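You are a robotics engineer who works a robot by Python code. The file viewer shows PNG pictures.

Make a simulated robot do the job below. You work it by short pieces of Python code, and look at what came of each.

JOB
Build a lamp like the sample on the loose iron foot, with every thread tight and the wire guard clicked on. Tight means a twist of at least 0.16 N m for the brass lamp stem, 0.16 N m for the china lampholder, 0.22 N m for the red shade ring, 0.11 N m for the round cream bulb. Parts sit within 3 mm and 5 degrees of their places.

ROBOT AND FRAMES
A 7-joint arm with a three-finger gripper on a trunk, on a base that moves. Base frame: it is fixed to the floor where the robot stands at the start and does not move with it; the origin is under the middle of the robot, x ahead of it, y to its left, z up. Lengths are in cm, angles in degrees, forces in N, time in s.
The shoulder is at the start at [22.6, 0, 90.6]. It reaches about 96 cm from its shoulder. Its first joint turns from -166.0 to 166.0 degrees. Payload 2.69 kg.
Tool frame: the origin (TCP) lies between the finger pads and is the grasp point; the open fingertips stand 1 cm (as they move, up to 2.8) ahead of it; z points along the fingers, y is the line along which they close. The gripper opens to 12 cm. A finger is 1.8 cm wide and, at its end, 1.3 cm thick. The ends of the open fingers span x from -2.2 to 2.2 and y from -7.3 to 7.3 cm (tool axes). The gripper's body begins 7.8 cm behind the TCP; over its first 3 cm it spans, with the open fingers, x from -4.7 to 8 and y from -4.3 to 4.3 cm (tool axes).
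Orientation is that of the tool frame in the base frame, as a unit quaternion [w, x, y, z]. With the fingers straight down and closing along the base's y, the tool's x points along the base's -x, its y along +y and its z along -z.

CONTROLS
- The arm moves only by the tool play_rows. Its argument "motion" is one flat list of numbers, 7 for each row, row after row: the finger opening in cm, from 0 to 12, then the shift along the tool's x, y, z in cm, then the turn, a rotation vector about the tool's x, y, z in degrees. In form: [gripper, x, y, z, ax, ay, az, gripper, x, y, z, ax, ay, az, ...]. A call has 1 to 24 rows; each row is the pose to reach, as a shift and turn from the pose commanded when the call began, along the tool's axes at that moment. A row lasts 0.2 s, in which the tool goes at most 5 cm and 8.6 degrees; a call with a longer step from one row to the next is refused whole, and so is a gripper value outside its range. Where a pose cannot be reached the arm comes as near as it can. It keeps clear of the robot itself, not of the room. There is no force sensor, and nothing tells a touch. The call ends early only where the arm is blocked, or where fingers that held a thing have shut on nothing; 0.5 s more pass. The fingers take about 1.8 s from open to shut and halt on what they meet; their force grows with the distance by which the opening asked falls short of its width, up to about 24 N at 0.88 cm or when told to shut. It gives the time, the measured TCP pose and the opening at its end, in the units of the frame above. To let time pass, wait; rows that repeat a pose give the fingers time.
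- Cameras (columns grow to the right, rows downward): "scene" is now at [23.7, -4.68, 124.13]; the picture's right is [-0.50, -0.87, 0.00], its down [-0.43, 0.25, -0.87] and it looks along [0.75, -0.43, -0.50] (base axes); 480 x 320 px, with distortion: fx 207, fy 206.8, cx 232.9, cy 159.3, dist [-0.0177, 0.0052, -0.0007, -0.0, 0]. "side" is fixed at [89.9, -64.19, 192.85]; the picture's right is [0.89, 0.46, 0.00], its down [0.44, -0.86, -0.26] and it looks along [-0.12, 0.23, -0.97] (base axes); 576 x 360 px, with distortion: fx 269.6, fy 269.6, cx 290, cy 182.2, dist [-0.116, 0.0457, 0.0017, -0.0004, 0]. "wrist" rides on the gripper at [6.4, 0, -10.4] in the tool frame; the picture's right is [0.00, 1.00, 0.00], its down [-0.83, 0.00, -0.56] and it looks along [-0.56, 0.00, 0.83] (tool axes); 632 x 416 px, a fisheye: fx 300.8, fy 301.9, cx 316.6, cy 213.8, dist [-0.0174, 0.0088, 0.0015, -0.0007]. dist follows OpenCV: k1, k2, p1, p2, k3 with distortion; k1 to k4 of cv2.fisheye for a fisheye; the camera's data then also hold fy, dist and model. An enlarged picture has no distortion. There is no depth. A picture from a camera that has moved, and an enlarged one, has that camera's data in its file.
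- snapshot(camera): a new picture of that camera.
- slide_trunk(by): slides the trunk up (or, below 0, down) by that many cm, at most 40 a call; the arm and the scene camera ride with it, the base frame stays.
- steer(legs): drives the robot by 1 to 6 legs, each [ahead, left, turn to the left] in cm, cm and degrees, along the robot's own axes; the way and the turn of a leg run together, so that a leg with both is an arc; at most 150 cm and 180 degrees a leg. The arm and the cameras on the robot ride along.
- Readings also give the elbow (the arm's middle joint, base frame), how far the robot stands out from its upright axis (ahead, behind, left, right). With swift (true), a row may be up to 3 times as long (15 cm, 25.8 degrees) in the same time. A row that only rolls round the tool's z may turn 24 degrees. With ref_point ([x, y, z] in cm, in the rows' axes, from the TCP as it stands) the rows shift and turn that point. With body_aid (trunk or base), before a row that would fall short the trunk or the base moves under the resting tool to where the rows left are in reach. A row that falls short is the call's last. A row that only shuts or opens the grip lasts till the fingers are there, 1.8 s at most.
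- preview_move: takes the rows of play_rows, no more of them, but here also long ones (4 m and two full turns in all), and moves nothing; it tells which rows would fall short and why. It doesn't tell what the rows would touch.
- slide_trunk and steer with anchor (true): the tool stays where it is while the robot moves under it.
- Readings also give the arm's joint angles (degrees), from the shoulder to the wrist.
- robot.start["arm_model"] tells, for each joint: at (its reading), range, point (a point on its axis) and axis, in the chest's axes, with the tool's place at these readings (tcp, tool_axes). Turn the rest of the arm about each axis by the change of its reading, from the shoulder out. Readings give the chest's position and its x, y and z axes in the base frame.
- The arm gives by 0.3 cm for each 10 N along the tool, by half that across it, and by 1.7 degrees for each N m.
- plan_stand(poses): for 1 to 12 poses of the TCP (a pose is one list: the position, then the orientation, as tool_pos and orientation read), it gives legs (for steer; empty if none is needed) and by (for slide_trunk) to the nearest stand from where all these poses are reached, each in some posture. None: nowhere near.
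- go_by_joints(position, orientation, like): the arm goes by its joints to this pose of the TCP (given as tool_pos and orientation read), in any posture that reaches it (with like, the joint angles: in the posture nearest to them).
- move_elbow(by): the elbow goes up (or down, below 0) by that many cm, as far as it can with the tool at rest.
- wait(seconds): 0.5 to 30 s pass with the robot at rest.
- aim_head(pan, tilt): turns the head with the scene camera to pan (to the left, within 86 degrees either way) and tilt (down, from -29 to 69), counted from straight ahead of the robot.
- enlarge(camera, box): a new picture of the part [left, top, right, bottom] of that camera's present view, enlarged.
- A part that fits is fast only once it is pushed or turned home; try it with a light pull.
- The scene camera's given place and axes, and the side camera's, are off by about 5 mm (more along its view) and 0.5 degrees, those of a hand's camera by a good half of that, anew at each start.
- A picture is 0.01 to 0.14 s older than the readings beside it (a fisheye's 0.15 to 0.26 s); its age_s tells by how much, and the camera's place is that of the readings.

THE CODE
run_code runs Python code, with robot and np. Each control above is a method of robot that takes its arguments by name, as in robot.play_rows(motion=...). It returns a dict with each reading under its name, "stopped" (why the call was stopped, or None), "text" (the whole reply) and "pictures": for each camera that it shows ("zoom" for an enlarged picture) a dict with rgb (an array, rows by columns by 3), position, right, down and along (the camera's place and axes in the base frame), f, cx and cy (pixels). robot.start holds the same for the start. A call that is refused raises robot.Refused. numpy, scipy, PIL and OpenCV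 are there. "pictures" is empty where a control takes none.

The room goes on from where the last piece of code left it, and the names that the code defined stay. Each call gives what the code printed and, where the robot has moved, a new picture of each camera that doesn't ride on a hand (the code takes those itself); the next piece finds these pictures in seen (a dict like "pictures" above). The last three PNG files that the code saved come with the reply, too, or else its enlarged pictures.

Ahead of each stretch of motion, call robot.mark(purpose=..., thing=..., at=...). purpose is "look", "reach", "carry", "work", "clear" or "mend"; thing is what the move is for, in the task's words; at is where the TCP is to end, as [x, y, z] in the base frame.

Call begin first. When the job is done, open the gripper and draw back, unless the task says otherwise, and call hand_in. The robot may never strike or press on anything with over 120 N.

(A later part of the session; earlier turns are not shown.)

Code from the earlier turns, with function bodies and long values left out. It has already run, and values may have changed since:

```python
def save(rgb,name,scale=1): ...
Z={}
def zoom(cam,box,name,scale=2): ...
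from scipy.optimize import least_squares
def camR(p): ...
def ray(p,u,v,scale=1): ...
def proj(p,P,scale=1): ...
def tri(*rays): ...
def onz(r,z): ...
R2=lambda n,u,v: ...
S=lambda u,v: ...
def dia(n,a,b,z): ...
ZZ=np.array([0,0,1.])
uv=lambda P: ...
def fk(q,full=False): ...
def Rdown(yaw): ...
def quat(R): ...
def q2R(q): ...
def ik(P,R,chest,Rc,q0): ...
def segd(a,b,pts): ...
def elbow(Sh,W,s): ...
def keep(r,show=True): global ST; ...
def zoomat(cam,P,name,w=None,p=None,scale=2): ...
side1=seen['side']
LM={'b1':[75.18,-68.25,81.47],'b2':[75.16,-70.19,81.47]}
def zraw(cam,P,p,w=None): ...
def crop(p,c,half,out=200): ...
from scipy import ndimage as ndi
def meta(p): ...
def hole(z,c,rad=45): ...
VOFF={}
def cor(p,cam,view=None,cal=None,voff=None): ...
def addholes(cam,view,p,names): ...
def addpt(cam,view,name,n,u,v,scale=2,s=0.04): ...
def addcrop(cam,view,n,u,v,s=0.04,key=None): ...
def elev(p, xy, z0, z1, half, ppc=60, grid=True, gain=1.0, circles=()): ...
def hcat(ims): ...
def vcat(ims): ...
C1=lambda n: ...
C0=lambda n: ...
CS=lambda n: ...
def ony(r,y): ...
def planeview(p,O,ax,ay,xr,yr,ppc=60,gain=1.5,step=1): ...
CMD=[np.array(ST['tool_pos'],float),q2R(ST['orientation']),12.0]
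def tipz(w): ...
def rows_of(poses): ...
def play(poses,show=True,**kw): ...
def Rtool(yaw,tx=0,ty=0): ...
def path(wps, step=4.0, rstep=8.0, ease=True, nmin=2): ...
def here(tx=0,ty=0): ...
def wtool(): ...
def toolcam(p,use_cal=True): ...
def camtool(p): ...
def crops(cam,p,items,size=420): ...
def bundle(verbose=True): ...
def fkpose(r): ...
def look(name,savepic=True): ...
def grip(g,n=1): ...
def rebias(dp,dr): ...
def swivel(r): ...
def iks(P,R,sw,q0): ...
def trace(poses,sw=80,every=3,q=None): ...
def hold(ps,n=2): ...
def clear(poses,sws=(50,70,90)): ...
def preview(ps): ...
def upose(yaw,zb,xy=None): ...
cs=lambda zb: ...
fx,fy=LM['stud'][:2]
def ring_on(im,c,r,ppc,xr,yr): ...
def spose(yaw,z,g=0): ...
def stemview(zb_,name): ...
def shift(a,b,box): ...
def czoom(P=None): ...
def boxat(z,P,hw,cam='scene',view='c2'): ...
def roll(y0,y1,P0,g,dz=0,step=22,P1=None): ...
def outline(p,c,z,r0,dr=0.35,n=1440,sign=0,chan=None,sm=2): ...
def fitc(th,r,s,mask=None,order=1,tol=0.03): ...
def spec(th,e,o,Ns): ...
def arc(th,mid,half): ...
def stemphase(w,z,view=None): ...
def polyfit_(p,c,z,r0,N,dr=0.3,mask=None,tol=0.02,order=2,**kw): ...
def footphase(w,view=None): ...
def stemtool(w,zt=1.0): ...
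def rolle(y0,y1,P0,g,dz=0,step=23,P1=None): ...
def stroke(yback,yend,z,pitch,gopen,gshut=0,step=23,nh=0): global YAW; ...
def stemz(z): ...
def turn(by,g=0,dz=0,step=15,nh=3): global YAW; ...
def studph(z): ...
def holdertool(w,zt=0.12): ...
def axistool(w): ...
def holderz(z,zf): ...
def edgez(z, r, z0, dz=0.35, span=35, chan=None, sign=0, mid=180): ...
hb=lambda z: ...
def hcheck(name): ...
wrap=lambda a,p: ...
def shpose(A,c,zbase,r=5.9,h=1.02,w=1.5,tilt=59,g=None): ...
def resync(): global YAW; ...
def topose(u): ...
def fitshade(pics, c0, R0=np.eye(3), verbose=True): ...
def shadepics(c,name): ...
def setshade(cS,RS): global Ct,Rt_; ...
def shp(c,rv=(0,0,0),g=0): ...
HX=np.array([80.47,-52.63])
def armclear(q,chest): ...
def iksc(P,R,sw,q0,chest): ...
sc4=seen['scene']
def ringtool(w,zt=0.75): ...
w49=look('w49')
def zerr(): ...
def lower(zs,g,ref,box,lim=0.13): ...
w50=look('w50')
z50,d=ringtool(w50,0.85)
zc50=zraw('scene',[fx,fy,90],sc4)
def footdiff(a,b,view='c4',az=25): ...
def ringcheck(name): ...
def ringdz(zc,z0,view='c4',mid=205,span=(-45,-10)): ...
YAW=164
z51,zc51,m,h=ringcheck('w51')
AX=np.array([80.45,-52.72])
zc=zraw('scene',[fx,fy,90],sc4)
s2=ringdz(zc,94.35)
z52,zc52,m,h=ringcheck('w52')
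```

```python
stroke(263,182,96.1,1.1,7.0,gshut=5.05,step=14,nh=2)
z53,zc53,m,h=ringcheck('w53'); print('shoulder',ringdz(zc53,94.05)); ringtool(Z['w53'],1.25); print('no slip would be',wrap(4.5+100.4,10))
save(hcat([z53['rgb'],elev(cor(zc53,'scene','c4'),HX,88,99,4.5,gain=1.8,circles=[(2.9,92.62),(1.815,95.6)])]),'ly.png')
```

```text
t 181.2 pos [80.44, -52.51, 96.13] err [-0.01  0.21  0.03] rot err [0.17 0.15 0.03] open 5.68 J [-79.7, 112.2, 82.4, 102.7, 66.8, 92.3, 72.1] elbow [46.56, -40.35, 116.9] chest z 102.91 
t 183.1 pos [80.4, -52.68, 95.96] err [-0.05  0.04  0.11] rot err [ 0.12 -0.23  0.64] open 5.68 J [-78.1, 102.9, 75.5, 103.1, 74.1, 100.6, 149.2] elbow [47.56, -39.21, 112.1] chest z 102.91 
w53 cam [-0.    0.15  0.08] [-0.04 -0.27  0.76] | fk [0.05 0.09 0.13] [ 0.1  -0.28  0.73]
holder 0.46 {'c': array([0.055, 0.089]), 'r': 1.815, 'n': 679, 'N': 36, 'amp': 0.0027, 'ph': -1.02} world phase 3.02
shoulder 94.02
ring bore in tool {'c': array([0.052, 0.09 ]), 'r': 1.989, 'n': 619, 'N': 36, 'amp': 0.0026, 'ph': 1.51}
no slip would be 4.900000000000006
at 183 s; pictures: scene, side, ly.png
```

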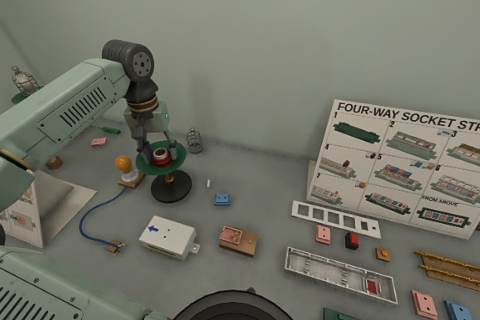

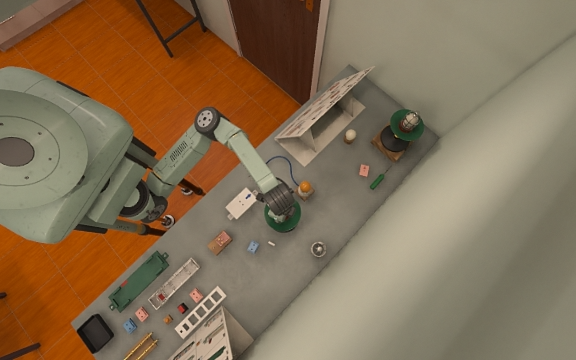

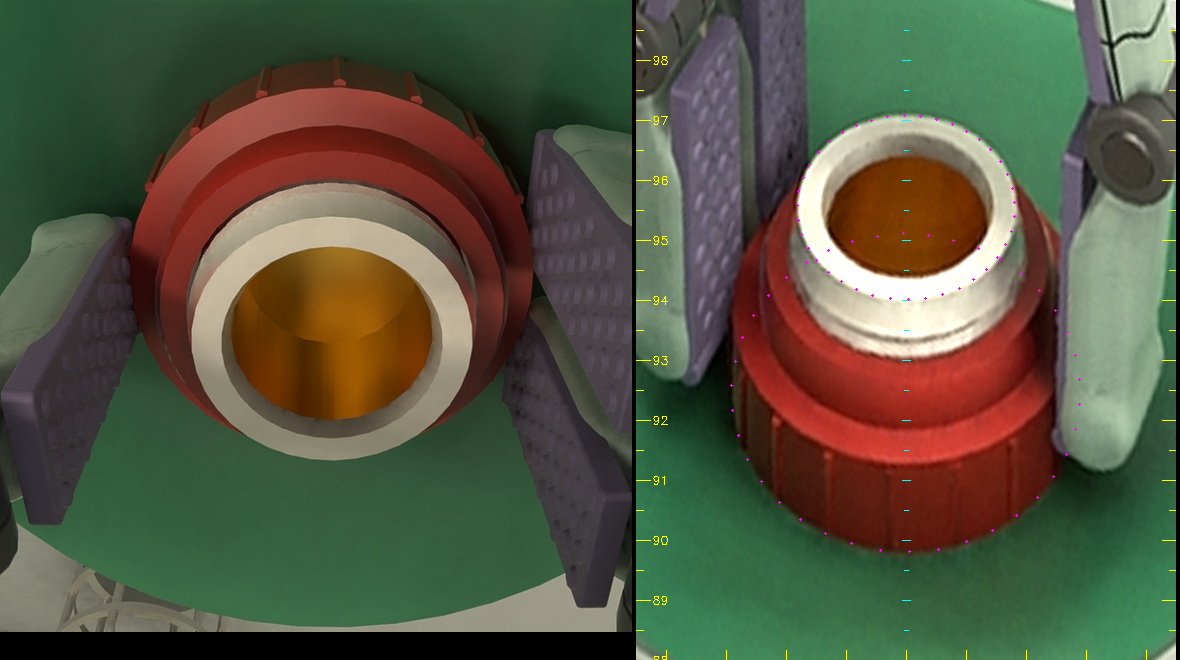

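```python
def spherefit(p,c0,r=2.25,half=100):
    # silhouette of the upper part, fitted in the plane square to the line of sight
    c=np.array(c0,float)
    for it in range(3):
        d=c-p['position']; d/=np.linalg.norm(d); a=ZZ-d*d[2]; a/=np.linalg.norm(a); b=np.cross(d,a)
        th=np.radians(np.linspace(-half,half,200)); rr=np.linspace(r-.4,r+.4,161)
        P=c+np.cos(th)[:,None,None]*rr[None,:,None]*a+np.sin(th)[:,None,None]*rr[None,:,None]*b; m=proj(p,P.reshape(-1,3))
        I=ndi.map_coordinates(p['rgb'][...,0].astype(float),[m[:,1],m[:,0]],order=1).reshape(200,161); G_=-ndi.gaussian_filter1d(I,3,axis=1,order=1)
        k,e,o=fitc(th,rr[G_.argmax(1)],G_.max(1)); c=c+k[1]*a+k[2]*b; r=k[0]
    d=c-p['position']; print('sphere r',round(r,3),o.sum()); return p['position'],d/np.linalg.norm(d)
BC=tri(spherefit(cor(Z['c4_bulb'],'scene','c4'),[90.45,-8.05,85.6]),spherefit(CS('s_bulb'),[90.45,-8.05,85.6])); print(BC); BC=BC[0]
robot.mark(purpose='clear',thing='red shade ring',at=[80.45,-52.7,101])
P=np.r_[AX,96.1]
play([(P,Rdown(182.5),7.0)]*2+path([list(P)+[182.5,0,0,7.0],[AX[0],AX[1],101,215,0,0,7.0]],step=2.5,rstep=8.4)); YAW=215
robot.mark(purpose='reach',thing='round cream bulb',at=[float(BC[0]),float(BC[1]),87.3])
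r=keep(robot.steer(legs=[[8.4,17.3,0]])); resync()
print(armclear(ST['joint angles'],np.array(ST['chest position'])))
ps=hold(path([here(),[91.5,-21,100,285,0,0,7],[BC[0],BC[1],93.5,343,0,0,7]],rstep=8.4),2)
print(len(ps),clear(ps,(60,75,90)),preview(ps))
```

```text
sphere r 2.237 183
sphere r 2.243 195
(array([90.479, -7.971, 85.613]), [0.01, 0.01])
t 185.0 pos [80.49, -52.64, 100.94] err [ 0.04  0.08 -0.06] rot err [ 0.07  0.14 -0.09] open 7.04 J [-78.1, 110.3, 74.7, 98.9, 67.3, 101.1, 119.3] elbow [47.62, -40.68, 116.13] chest z 102.89 
t 187.2 pos [88.76, -35.49, 100.82] q [-0.001, -0.3, 0.954, 0.001] open 7.04 J [-78.1, 110.3, 74.7, 99.0, 67.3, 101.1, 119.3] elbow [55.81, -23.09, 116.34] chest [35.53, -55.05, 102.91] stopped None
[ 88.773 -35.413 100.904] 214.8660818737677 [-0.001  0.003 -1.   ] [array([ 88.76, -35.49, 100.82]), array([ 88.84, -35.41, 100.97]), array([ 88.72, -35.34, 100.92])]
(14.9, 22.0)
19 [(60, 9.1), (75, 9.1), (90, 8.2)] every row is in reach
at 187 s; pictures: scene, side
```

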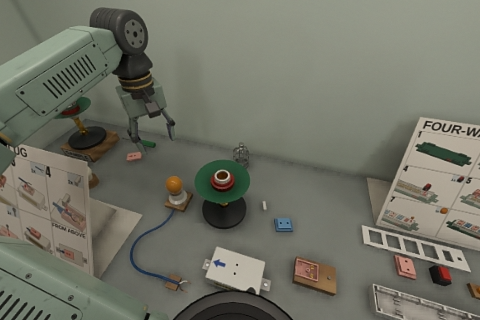

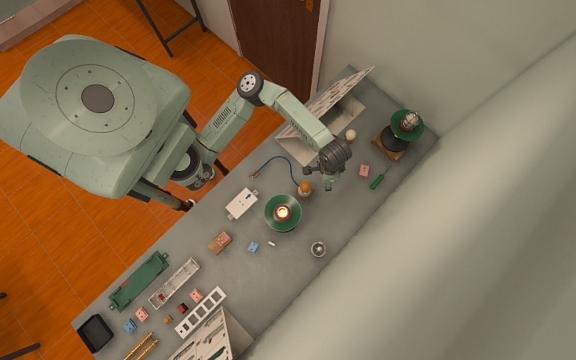

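```python
sc5=seen['scene']; addholes('scene','c5',sc5,['b1','b2','w1','w2','p0','p1','p2']); bundle(False); print(VOFF['c5'])
zc54=zraw('scene',[fx,fy,92],sc5); zs54=zraw('side',[fx,fy,92],side1)
print('scene',polyfit_(cor(zc54,'scene','c5'),(fx,fy),95.6,1.815,36,dr=0.25,chan=[0,1,0],mask=lambda th:arc(th,0,85),sign=-1))
print('side',polyfit_(cor(zs54,'side'),(fx,fy),95.6,1.43,36,dr=0.25,chan=[0,0,1],sign=1))
fitshade([cor(zc54,'scene','c5')],np.r_[HX,92.3])
play(ps); YAW=343; print(swivel(ST),armclear(ST['joint angles'],np.array(ST['chest position'])))
w55=look('w55'); z55=zraw('wrist',BC,w55,w=130)
ry=spherefit(cor(z55,'wrist'),BC); print(onz(ry,BC[2]))
for sw in (40,55,70,80):
    q,E=iksc(np.r_[BC[:2],87.3],Rdown(343),sw,np.array(ST['joint angles']),np.array(ST['chest position'])); print(sw,q.round(0),E.round(0),armclear(q,np.array(ST['chest position'])))
```

```text
c5 b1 0.05; c5 b2 0.04; c5 w1 0.05; c5 w2 0.06; c5 p0 0.06; c5 p1 0.03; c5 p2 0.03; 
rms 0.013 []
[0.034 0.006 0.006 0.005 0.01  0.019]
scene {'c': array([ 80.51 , -52.625]), 'r': 1.823, 'n': 667, 'N': 36, 'amp': 0.0033, 'ph': 4.41}
side {'c': array([ 80.472, -52.622]), 'r': 1.428, 'n': 1285, 'N': 36, 'amp': 0.0013, 'ph': 2.09}
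shade centre [ 80.53 -52.59  92.22] tilt [0.07 0.09] n [70, 0] mad 0.008
t 191.1 pos [90.59, -7.96, 93.54] err [0.11 0.01 0.04] rot err [-0.08  0.24 -0.02] open 7.04 J [-75.1, 107.8, 97.4, 56.6, 71.1, 94.1, 36.1] elbow [57.96, -22.71, 113.7] chest z 102.91 
74.22357364029868 (10.0, 19.0)
w55 cam [ 0.12 -0.11 -0.08] [-0.1   0.24 -0.1 ] | fk [-0.01  0.07 -0.05] [-0.13  0.29 -0.08]
sphere r 2.237 167
[90.56  -8.087 85.613]
40 [-68. 119. 133.  61.  42.  74.  43.] [ 60. -26. 119.] (7.7, 19.4)
55 [-73. 113. 118.  61.  56.  79.  38.] [ 58. -24. 116.] (6.7, 19.4)
70 [-76. 106. 104.  61.  69.  86.  35.] [ 57. -22. 112.] (5.4, 18.9)
80 [-77. 101.  95.  61.  78.  91.  33.] [ 57. -21. 110.] (4.5, 18.1)
at 191 s; pictures: scene, side, w55.png
```

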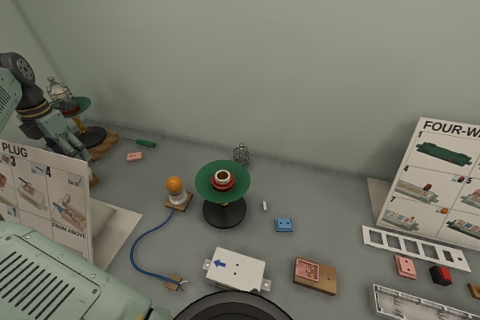

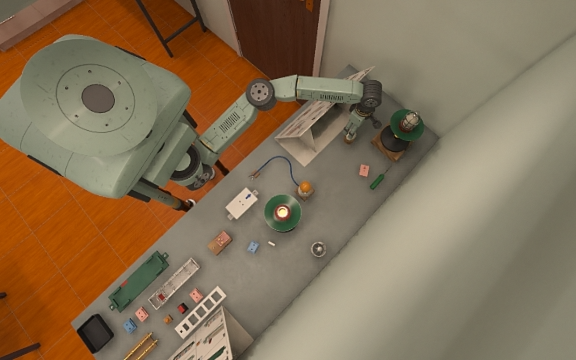

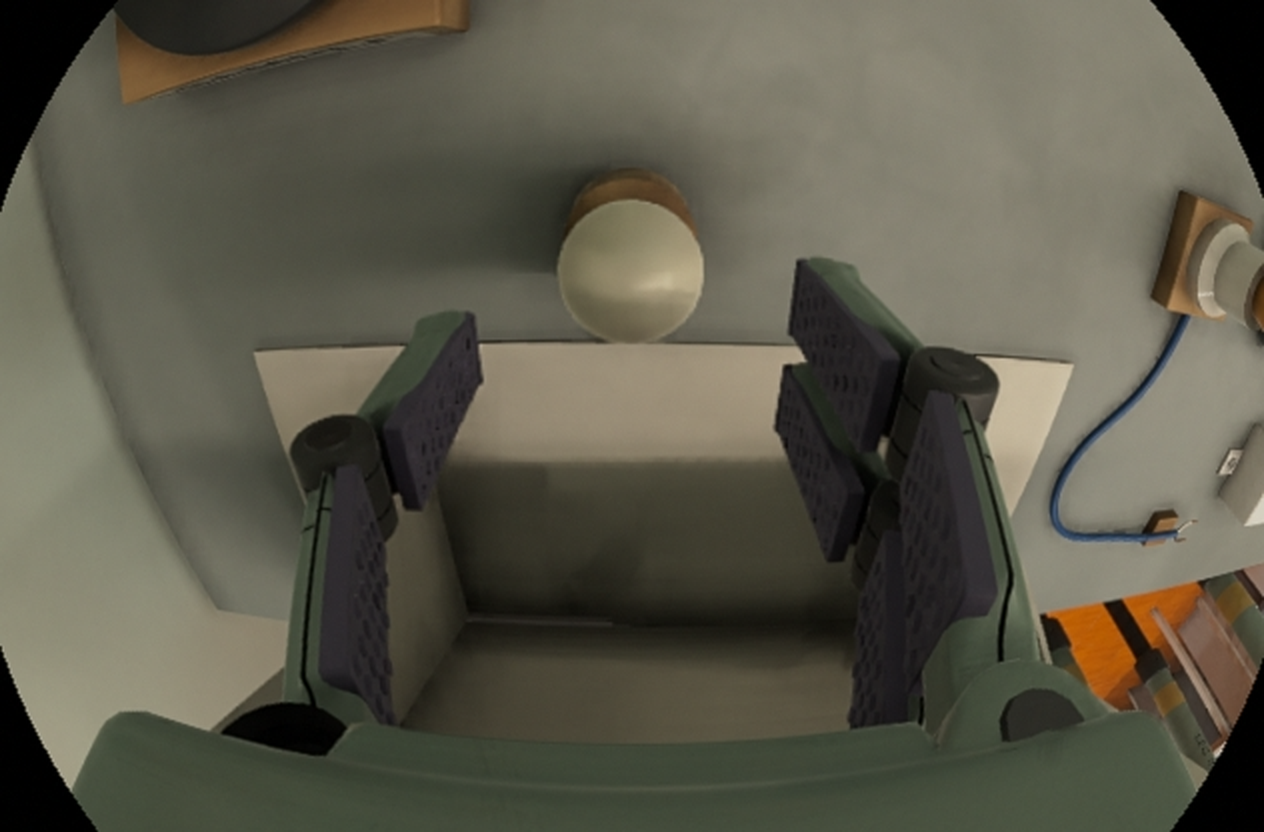

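```python
r=keep(robot.move_elbow(by=6)); print(swivel(ST))
rebias([0.06,0,-0.03],[-0.1,0.2,-0.05])
BP=np.array([90.49,-7.98,87.2]); Rb=Rdown(343)
play(path([here(),list(BP+ZZ*1.5)+[343,0,0,6.2]],step=2.5)); print(swivel(ST),armclear(ST['joint angles'],np.array(ST['chest position'])))
if armclear(ST['joint angles'],np.array(ST['chest position']))[0]>6.3:
    play([(BP+ZZ*.5,Rb,6.0),(BP,Rb,5.7),(BP,Rb,5.4),(BP,Rb,3.95),(BP,Rb,3.95),(BP,Rb,3.95)]); print(swivel(ST),armclear(ST['joint angles'],np.array(ST['chest position'])))
w56=look('w56')
```

```text
t 192.2 pos [90.66, -7.99, 93.54] q [0.001, 0.989, -0.149, -0.001] open 7.04 J [-69.7, 120.5, 125.1, 56.6, 45.4, 82.3, 43.2] elbow [59.26, -25.83, 119.44] chest [35.55, -55.05, 102.94] stopped None
46.88646562991697
t 193.2 pos [90.54, -8.09, 88.69] err [ 0.05 -0.11 -0.01] rot err [-0.15 -0.21 -0.02] open 6.21 J [-73.2, 114.1, 117.4, 60.4, 55.1, 80.5, 38.8] elbow [58.42, -23.8, 115.92] chest z 102.9 
55.48388632386802 (7.8, 19.6)
t 195.5 pos [90.51, -8.08, 87.3] err [ 0.02 -0.1   0.1 ] rot err [-0.03 -0.23 -0.02] open 4.4 J [-74.2, 111.6, 114.5, 61.2, 58.9, 80.6, 37.4] elbow [57.96, -23.26, 114.98] chest z 102.92 
57.799622852524706 (6.4, 19.4)
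w56 cam [-0.01 -0.12  0.09] [-0.09 -0.11 -0.06] | fk [0.04 0.02 0.1 ] [-0.03 -0.2  -0.08]
at 196 s; pictures: scene, side, w56.png
```

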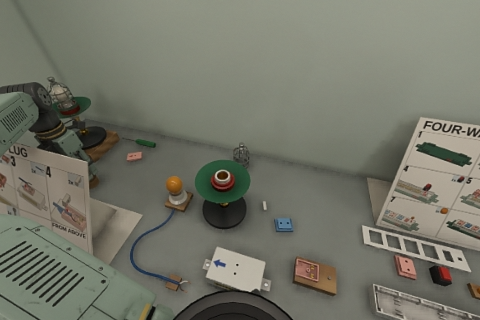

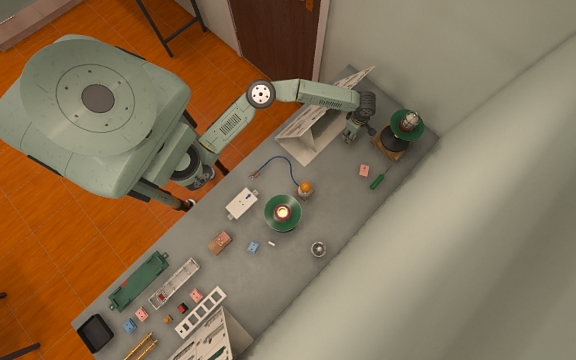

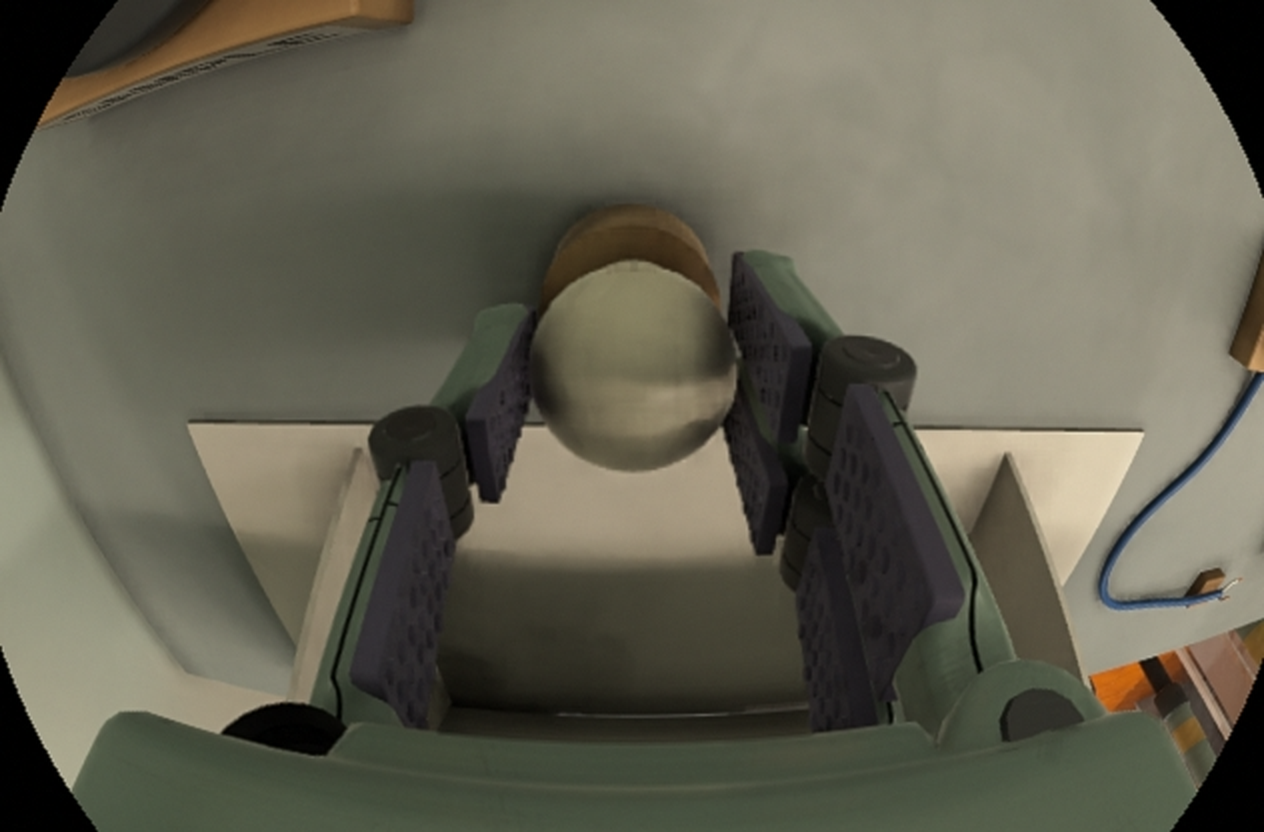

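```python
robot.mark(purpose='carry',thing='round cream bulb',at=[80.47,-52.63,101.5])
play([(BP+ZZ*d,Rb,3.95) for d in (0.3,0.9,1.8,2.8,3.6)]); print(swivel(ST),armclear(ST['joint angles'],np.array(ST['chest position'])))
w57=look('w57',False)
def bulbtool(w):
    z=zraw('wrist',CMD[0]-ZZ*2.2,w,w=150); t=toolcam(z); c=np.array([0,0.04,1.68]); r=2.25
    for it in range(3):
        d=c-t['position']; d/=np.linalg.norm(d); a=np.array([-1.,0,0]); a=a-d*(a@d); a/=np.linalg.norm(a); b=np.cross(d,a)
        th=np.radians(np.linspace(-180,180,360,endpoint=False)); rr=np.linspace(r-.3,r+.3,121)
        P=c+np.cos(th)[:,None,None]*rr[None,:,None]*a+np.sin(th)[:,None,None]*rr[None,:,None]*b; m=proj(t,P.reshape(-1,3))
        I=ndi.map_coordinates(z['rgb'][...,0].astype(float),[m[:,1],m[:,0]],order=1).reshape(360,121); G_=np.abs(ndi.gaussian_filter1d(I,3,axis=1,order=1))
        k,e,o=fitc(th,rr[G_.argmax(1)],G_.max(1)); c=c+k[1]*a+k[2]*b; r=k[0]
    print('bulb in tool',onz((t['position'],c-t['position']),1.68).round(3),round(r,3),o.sum()); return z,c
z57,c=bulbtool(w57); save(z57['rgb'],'lm.png')
if abs(ST['opening']-4.4)<0.15 and abs(c[0])<0.2:
    ps=hold(path([here(),[91,-10,97.5,352,0,0,3.95],[89.5,-30,104.5,405,0,0,3.95],[81,-51.3,105,465,0,0,3.95],[HX[0],HX[1]-.05,104.3,470,0,0,3.95]],step=3.4,rstep=8.4),2)
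    print(len(ps),clear(ps,(60,75)),preview(ps)); play(ps); YAW=470
    w58=look('w58'); z58,c=bulbtool(w58); zc58=zraw('scene',[fx,fy,99],sc5)
    save(elev(cor(zc58,'scene','c5'),HX,91,106,4.5,gain=1.8,circles=[(1.815,95.6)]),'ly.png')
```

```text
t 197.0 pos [90.56, -7.91, 90.97] err [0.07 0.07 0.17] rot err [-0.03 -0.23 -0.02] open 4.4 J [-74.3, 113.0, 111.4, 59.1, 59.2, 84.9, 38.1] elbow [57.77, -23.4, 115.86] chest z 102.88 
60.67353172482393 (9.1, 19.9)
w57 cam [-0.05 -0.02  0.07] [-0.03 -0.16 -0.07] | fk [-0.07  0.11  0.06] [-0.12 -0.13 -0.12]
bulb in tool [-0.086  0.068  1.68 ] 2.257 235
20 [(60, 9.3), (75, 8.7)] every row is in reach
t 201.0 pos [80.49, -52.64, 104.16] err [ 0.02  0.04 -0.14] rot err [ 0.09 -0.07 -0.3 ] open 4.4 J [-74.0, 117.4, 63.3, 118.5, 53.2, 97.6, -163.4] elbow [57.4, -26.04, 120.84] chest z 102.93 
w58 cam [-0.04 -0.04 -0.04] [ 0.16  0.03 -0.29] | fk [-0.   -0.   -0.12] [ 0.09 -0.01 -0.23]
bulb in tool [-0.088  0.066  1.68 ] 2.258 218
at 201 s; pictures: scene, side, lm.png, w58.png, ly.png
```

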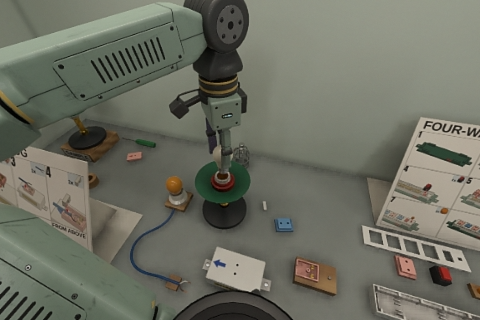

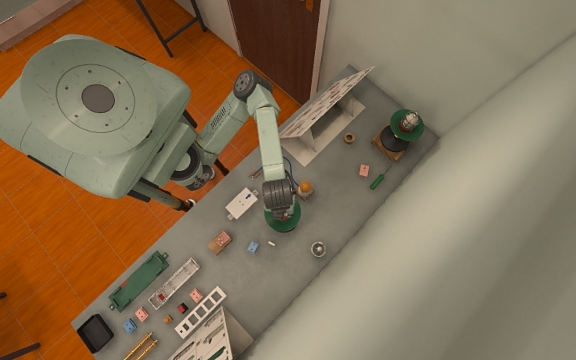

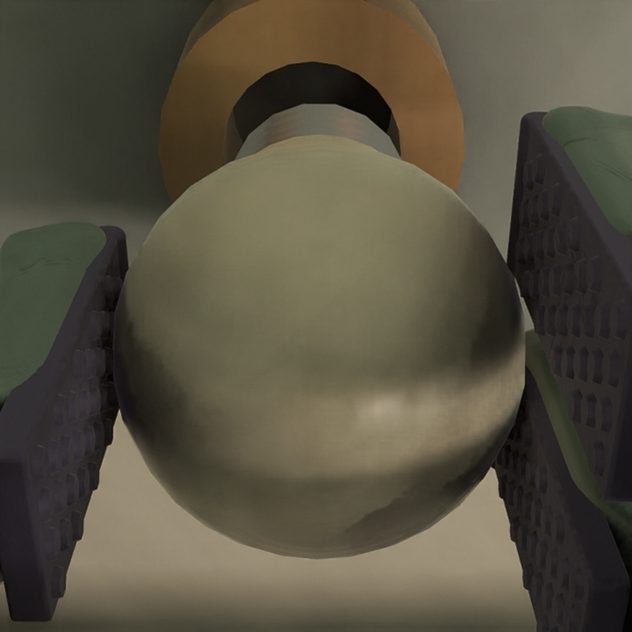

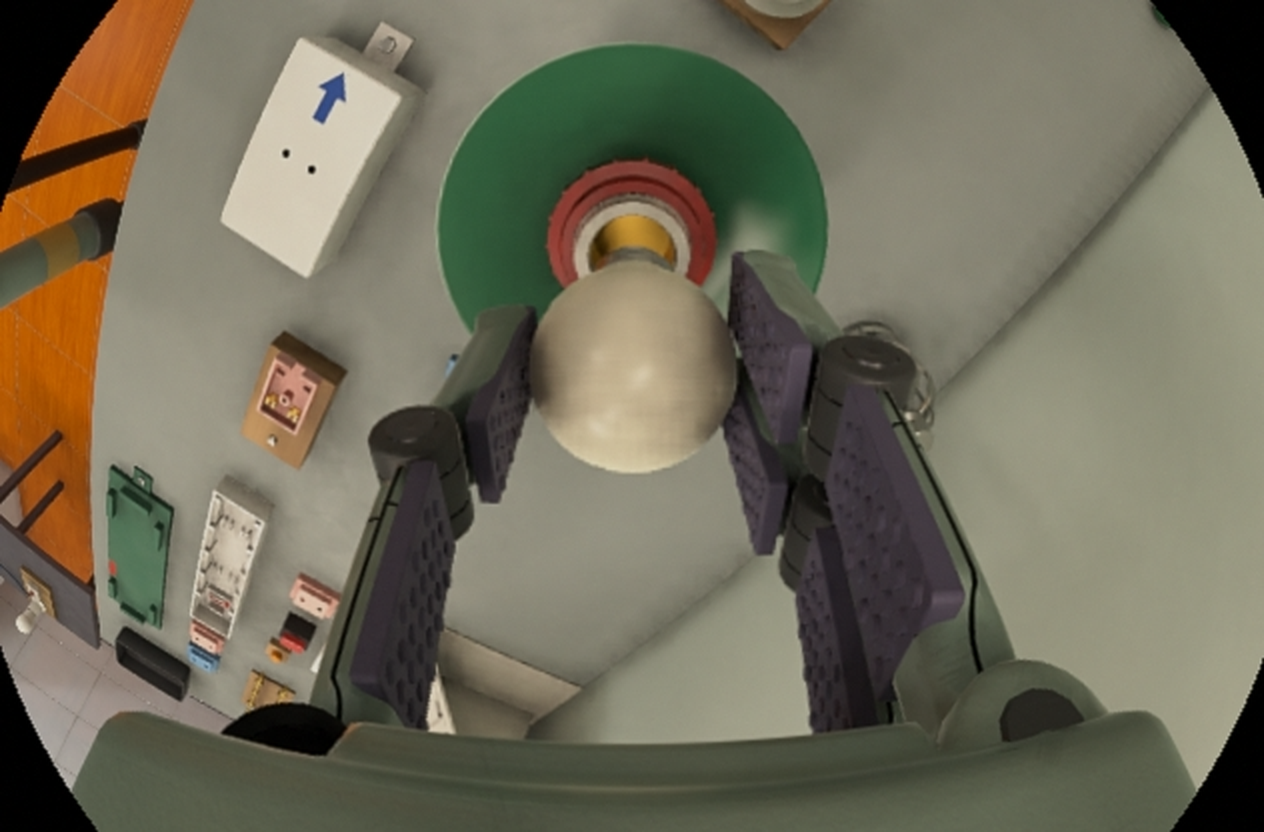

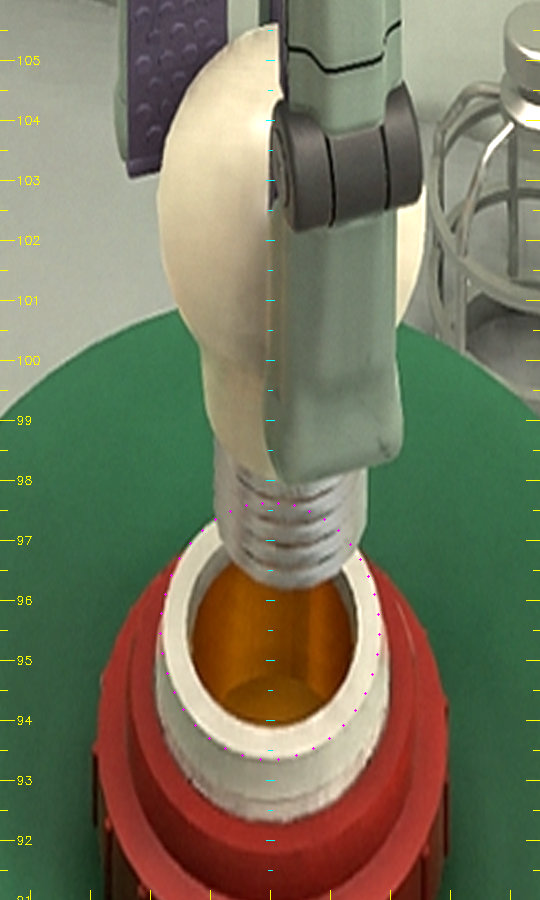

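```python
z=zraw('wrist',np.r_[HX,96],w58,w=106); t=toolcam(z); h=104.2-95.6
print('rim',polyfit_(t,(0,0),h,1.43,36,dr=0.35,chan=[0,0,1],mask=lambda th:arc(th,75,40)|arc(th,-75,40),sign=1,tol=0.012))
z2=zraw('wrist',np.r_[HX,94],w58,w=230); t2=toolcam(z2)
print('ring',polyfit_(t2,(0.1,0),104.2-94.0,2.9,36,dr=0.4,chan=[1,-1,0],mask=lambda th:arc(th,100,25)|arc(th,-100,25),sign=-1,tol=0.02))
print('shade',polyfit_(t2,(0.1,0),104.2-94.1,6.9,48,dr=0.5,chan=[1,-1,0],mask=lambda th:arc(th,0,120),sign=1,tol=0.02))
zc=zraw('scene',[fx,fy,99],sc5); print(zc['position'],zc['right'],zc54['position'],zc54['right'])
save(hcat([planeview(t,[0,0,h],[0,1,0],[-1,0,0],(-3,3),(-3.5,3),ppc=100,gain=1.3),planeview(t,[0,0,6.6],[0,1,0],[-1,0,0],(-3,3),(-3.5,3),ppc=100,gain=1.3),elev(cor(zc,'scene','c5'),HX,92,103,3,gain=1.8,circles=[(1.815,95.6),(1.27,97.7)])]),'ly.png')
```

```text
rim {'c': array([0.197, 0.046]), 'r': 1.424, 'n': 604, 'N': 36, 'amp': 0.002, 'ph': -4.34}
ring {'c': array([0.19 , 0.031]), 'r': 2.882, 'n': 345, 'N': 36, 'amp': 0.0039, 'ph': -1.54}
shade {'c': array([0.268, 0.074]), 'r': 6.786, 'n': 710, 'N': 48, 'amp': 0.0046, 'ph': -0.8}
[ 46.97 -55.13 134.11] [-0.001 -1.     0.   ] [ 46.95 -55.14 134.09] [-0.001 -1.     0.   ]
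at 201 s; pictures: ly.png
```

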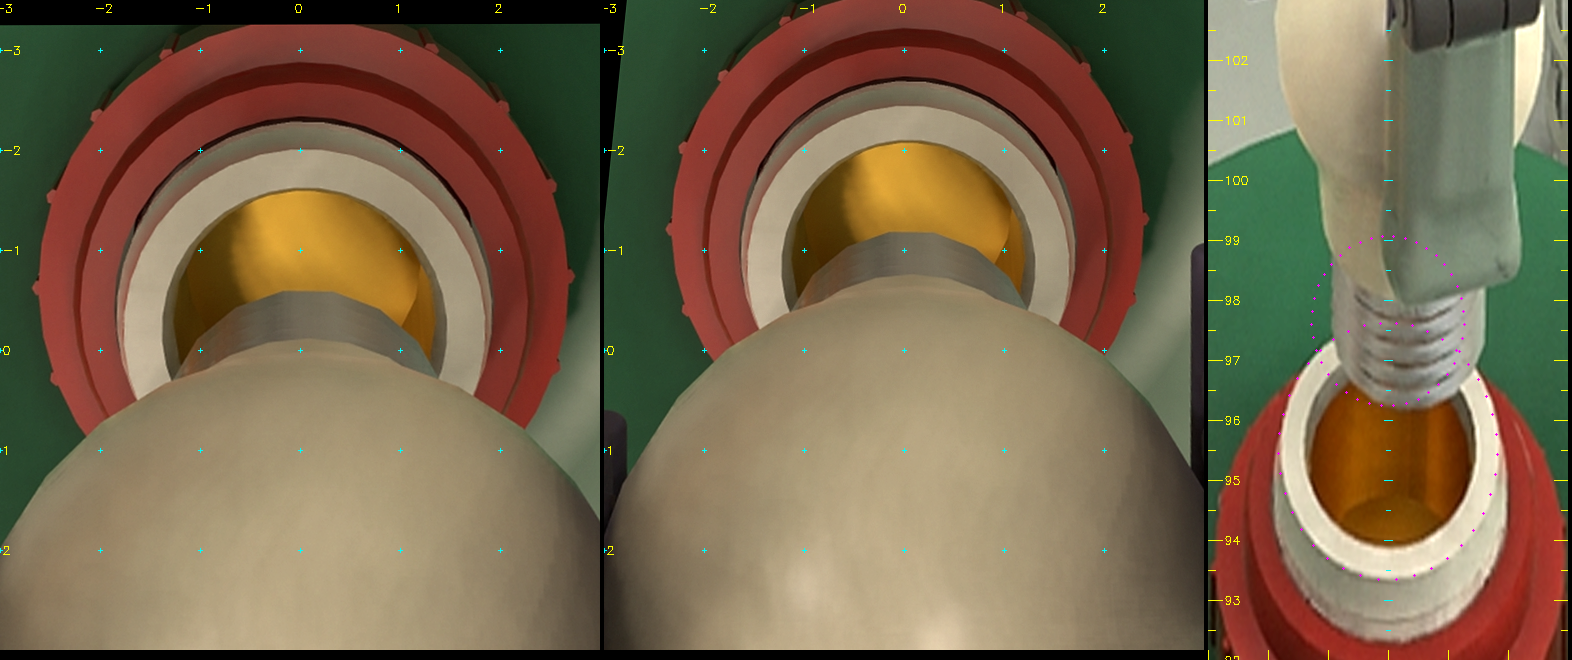

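```python
AX=CMD[0][:2]+0.27*CMD[1][:2,0]
play([(np.r_[AX,z],Rdown(470),3.95) for z in (103.6,102.9,102.6,102.6,102.6)])
w59=look('w59',False); z=zraw('wrist',np.r_[HX,96],w59,w=106); t=toolcam(z); h=102.53-95.6
d=polyfit_(t,(0,0),h,1.43,36,dr=0.25,chan=[0,0,1],mask=lambda th:arc(th,0,90),sign=1,tol=0.012); print('rim',d)
zc=zraw('scene',[fx,fy,97],sc5)
save(hcat([planeview(t,[0,0,h],[0,1,0],[-1,0,0],(-3,3),(-3.5,3),ppc=100,gain=1.3),elev(cor(zc,'scene','c5'),HX,92,103,3,gain=1.8,circles=[(1.815,95.6)])]),'ly.png')
```

```text
t 202.1 pos [80.32, -52.52, 102.41] err [-0.06 -0.09 -0.19] rot err [ 0.09 -0.07 -0.3 ] open 4.4 J [-74.7, 116.4, 64.7, 120.5, 54.7, 96.1, -163.4] elbow [56.93, -25.49, 120.26] chest z 102.93 
w59 cam [ 0.03  0.08 -0.03] [ 0.18 -0.11 -0.38] | fk [-0.02  0.08 -0.06] [ 0.21 -0.08 -0.33]
rim {'c': array([-0.149,  0.056]), 'r': 1.43, 'n': 611, 'N': 36, 'amp': 0.0021, 'ph': -4.5}
at 202 s; pictures: scene, side, ly.png
```

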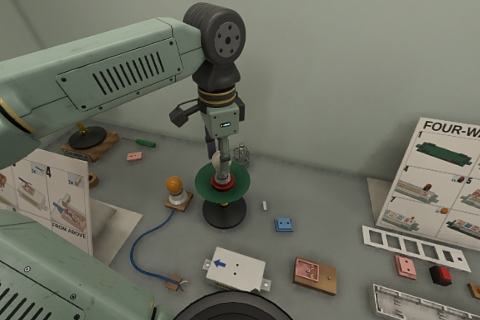

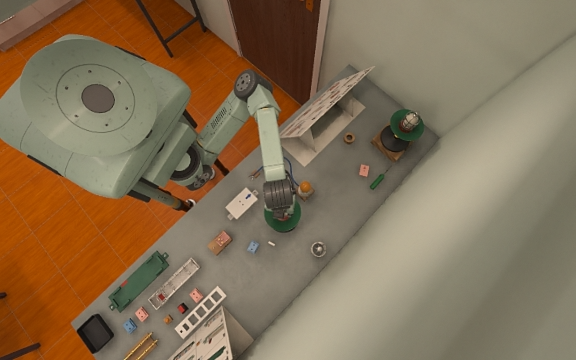

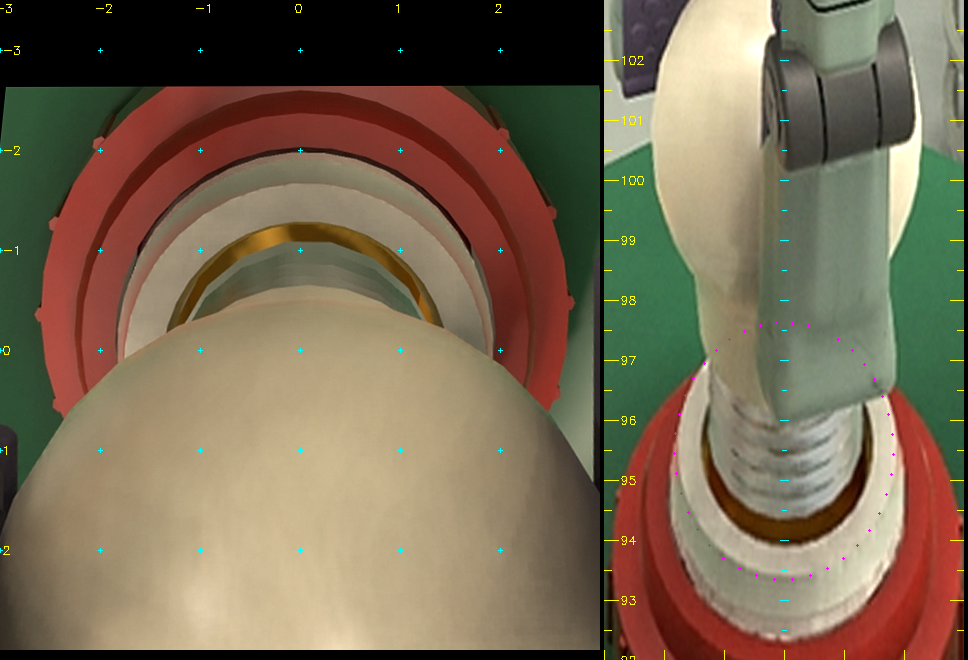

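```python
AX=AX-0.04*CMD[1][:2,0]
lower([[102.25,101.9],[101.55],[101.25],[100.95],[100.7]],3.95,w59,(275,205,360,245),lim=0.07)
w60=look('w60',False); z60,c=bulbtool(w60); zc60=zraw('scene',[fx,fy,97],sc5)
def bulbz(zc,z0,view='c5'):
    p=cor(zc,'scene',view); c=np.r_[HX,z0]; r=2.25
    for it in range(3):
        d=c-p['position']; d/=np.linalg.norm(d); a=ZZ-d*d[2]; a/=np.linalg.norm(a); b=np.cross(d,a)
        th=np.radians(np.linspace(-115,115,230)); rr=np.linspace(r-.3,r+.3,121)
        P=c+np.cos(th)[:,None,None]*rr[None,:,None]*a+np.sin(th)[:,None,None]*rr[None,:,None]*b; m=proj(p,P.reshape(-1,3))
        I=ndi.map_coordinates(p['rgb'].astype(float)@[1.6,-1,0],[m[:,1],m[:,0]],order=1).reshape(230,121); G_=-ndi.gaussian_filter1d(I,3,axis=1,order=1)
        e=rr[G_.argmax(1)]-2.245; ok=G_.max(1)>0.25*np.percentile(G_.max(1),80)
        s=least_squares(lambda k:(e-k[0]*np.cos(th)-k[1]*np.sin(th))[ok],[0,0],loss='cauchy',f_scale=0.03).x; c=c+s[0]*a+s[1]*b
    d=c-p['position']; X=p['position']+d*(HX[0]+0.03-p['position'][0])/d[0]; print('bulb centre',X.round(3)); return X[2]
bulbz(zc60,CMD[0][2]-1.55)
ps_=C1('c1_sampleT'); sx_=np.array([108.72,-0.15])
print('sample top',LM['sample'])
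save(hcat([z60['rgb'],elev(cor(zc60,'scene','c5'),HX,91,104,3,gain=1.8,circles=[(1.815,95.6)]),elev(ps_,LM['sample'],95,109,3.5,gain=1.8,circles=[(1.815,99.6),(2.9,98.02),(2.9,96.62)])]),'ly.png')
```

```text
[102.25, 101.9] -0.01 [0.27 0.1 ] 4.4
[101.55] -0.12 [1.   0.27] 4.4
[101.25] 0.06 [1.04 0.24] 4.4
[100.95] 0.34 [ 1.11 -0.01] 4.4
w60 cam [ 0.02 -0.05  0.35] [ 0.08 -0.22  0.07] | fk [-0.04  0.1   0.3 ] [ 0.02 -0.19  0.24]
bulb in tool [-0.047  0.07   1.68 ] 2.29 148
bulb centre [ 80.5   -52.701  99.63 ]
sample top [108.698  -0.189 107.993]
at 205 s; pictures: scene, side, ly.png
```

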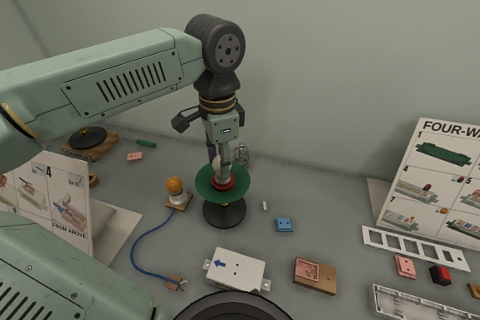

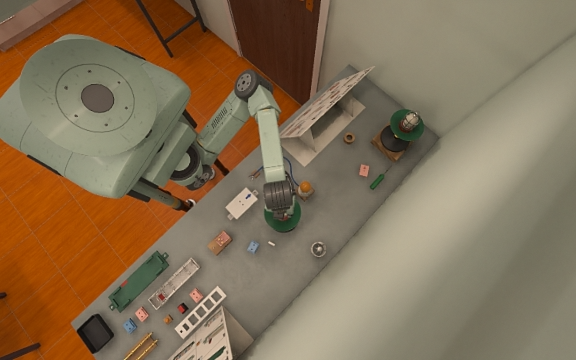

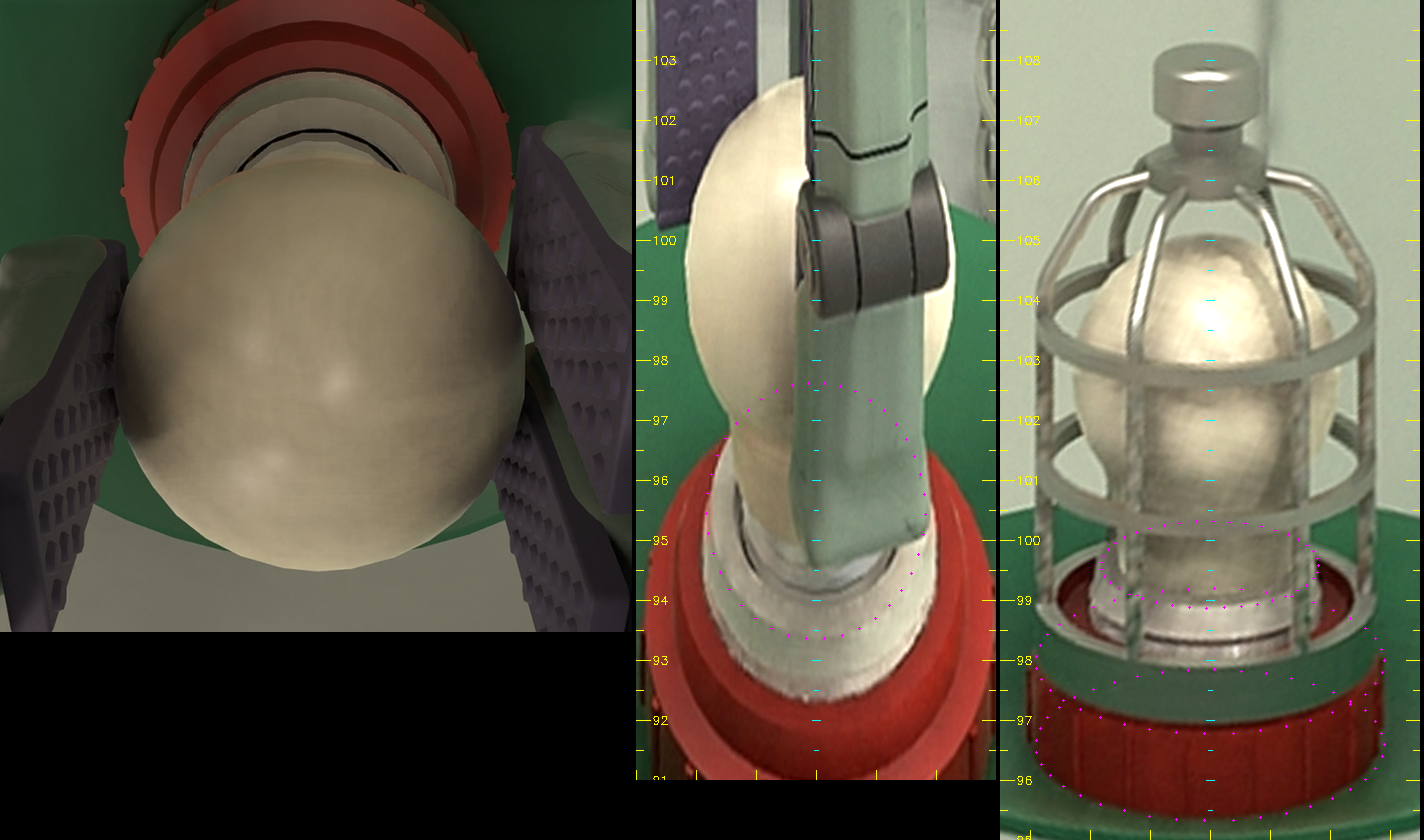

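```python
robot.mark(purpose='work',thing='round cream bulb',at=[80.42,-52.55,100.4])
A0=AX.copy(); AX=np.array([80.42,-52.55])
ps=rolle(470,134,np.r_[AX,101.15],3.95,dz=-0.25); ps=[(P+0.07*R[:,0],R,g) for P,R,g in ps]
play(hold(ps,2)); YAW=134
def bulbcheck(name,z0):
    w=look(name,False); z,c=bulbtool(w); zc=zraw('scene',[fx,fy,97],sc5); zb_=bulbz(zc,z0)
    t=toolcam(zraw('wrist',np.r_[HX,95],w,w=140)); d=polyfit_(t,(0,0.04),CMD[0][2]-94.0,2.9,36,dr=0.3,chan=[1,-1,0],mask=lambda th:arc(th,85,25)|arc(th,-85,25),sign=-1,tol=0.02); print('ring in tool',d)
    zs=zraw('side',[fx,fy,85],side1)
    save(hcat([z['rgb'],elev(cor(zc,'scene','c5'),HX,91,104,3,gain=1.8,circles=[(1.815,95.6)])]),'ly.png'); Z[name+'c']=zc; Z[name+'z']=z; return zb_
bulbcheck('w61',99.3)
```

```text
t 208.4 pos [80.45, -52.48, 100.9] err [0.08 0.02 0.  ] rot err [-0.03 -0.36 -0.16] open 4.4 J [-69.2, 104.6, 61.5, 122.4, 61.7, 104.7, 165.6] elbow [60.79, -24.04, 113.6] chest z 102.92 
w61 cam [-0.04 -0.03  0.03] [-0.06 -0.23 -0.25] | fk [-0.11  0.06 -0.01] [ 0.   -0.15 -0.26]
bulb in tool [-0.096  0.069  1.68 ] 2.267 204
bulb centre [ 80.5   -52.688  99.297]
ring in tool {'c': array([-0.071,  0.053]), 'r': 2.88, 'n': 346, 'N': 36, 'amp': 0.0029, 'ph': 3.75}
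at 208 s; pictures: scene, side, ly.png
```

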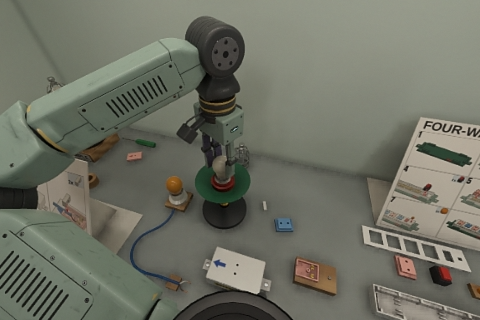

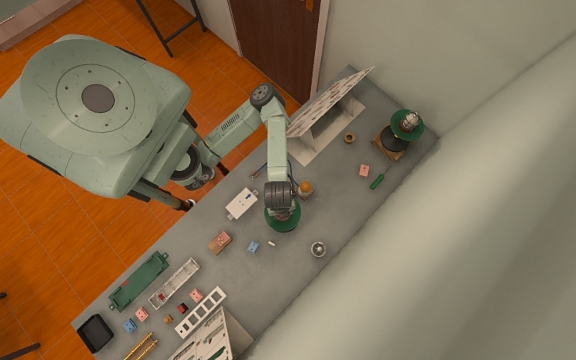

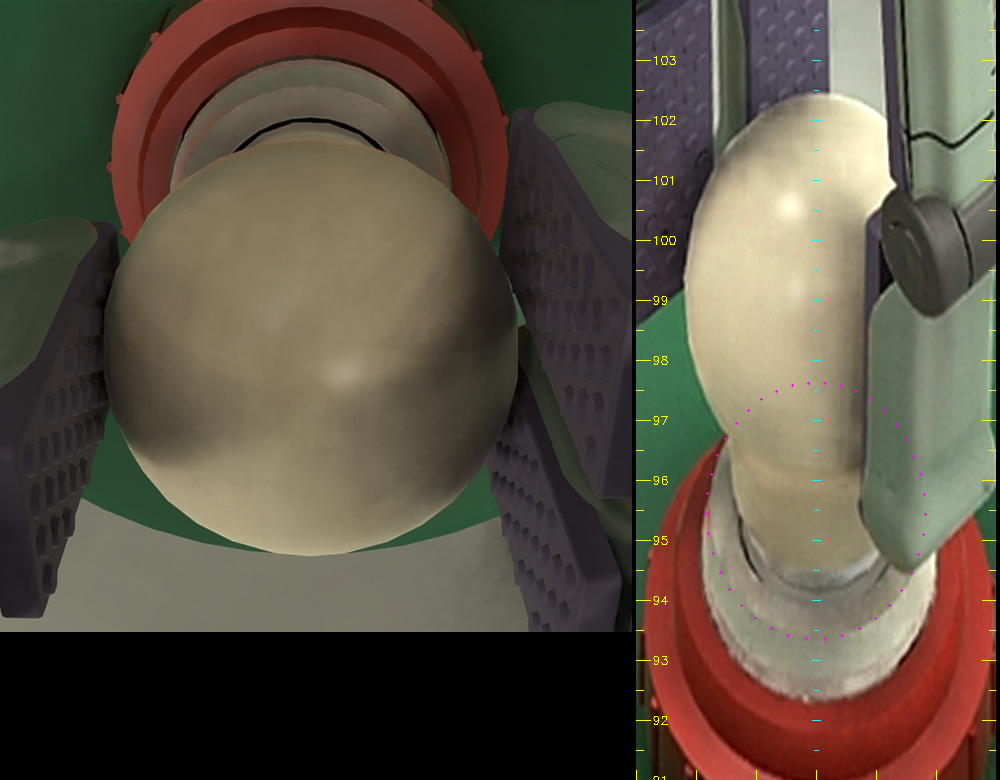

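```python
AX=np.array([80.41,-52.55])
stroke(474,132,100.8,0.36,5.7,gshut=3.95,nh=0)
zc=zraw('scene',[fx,fy,97],sc5); b2=bulbz(zc,98.96)
if abs(b2-98.96)<0.07:
    stroke(474,240,100.45,0.45,5.7,gshut=3.95,step=20,nh=2)
bulbcheck('w62',98.75)
```

```text
t 213.8 pos [80.29, -52.49, 100.71] err [-0.12  0.06 -0.09] rot err [ 0.29 -0.19  0.08] open 4.4 J [-75.0, 116.0, 66.7, 122.5, 56.0, 93.7, -168.2] elbow [56.88, -25.31, 119.94] chest z 102.95 
t 217.4 pos [80.42, -52.54, 100.35] err [ 0.01  0.01 -0.11] rot err [ 0.    0.   -0.16] open 4.4 J [-68.9, 103.6, 61.8, 122.8, 62.6, 104.8, 167.1] elbow [60.87, -23.9, 113.11] chest z 103.12 
bulb centre [ 80.5   -52.701  98.949]
t 222.7 pos [80.43, -52.55, 100.36] err [ 0.02  0.   -0.09] rot err [ 0.19 -0.12  0.08] open 4.38 J [-74.6, 115.2, 66.7, 122.8, 56.7, 94.1, -168.7] elbow [57.31, -25.4, 119.62] chest z 102.96 
t 226.0 pos [80.29, -52.48, 100.18] err [-0.12  0.07  0.02] rot err [ 0.03 -0.51  0.26] open 4.38 J [-71.0, 107.3, 63.8, 123.2, 61.2, 100.7, 60.6] elbow [59.75, -24.4, 115.1] chest z 103.0 
w62 cam [ 0.06 -0.1  -0.05] [-0.07 -0.51  0.28] | fk [ 0.03 -0.13  0.03] [ 0.02 -0.51  0.36]
bulb in tool [-0.069  0.051  1.68 ] 2.311 252
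bulb centre [ 80.5   -52.719  98.724]
ring in tool {'c': array([0.107, 0.003]), 'r': 2.824, 'n': 224, 'N': 36, 'amp': 0.004, 'ph': -4.06}
at 226 s; pictures: scene, side, ly.png
```

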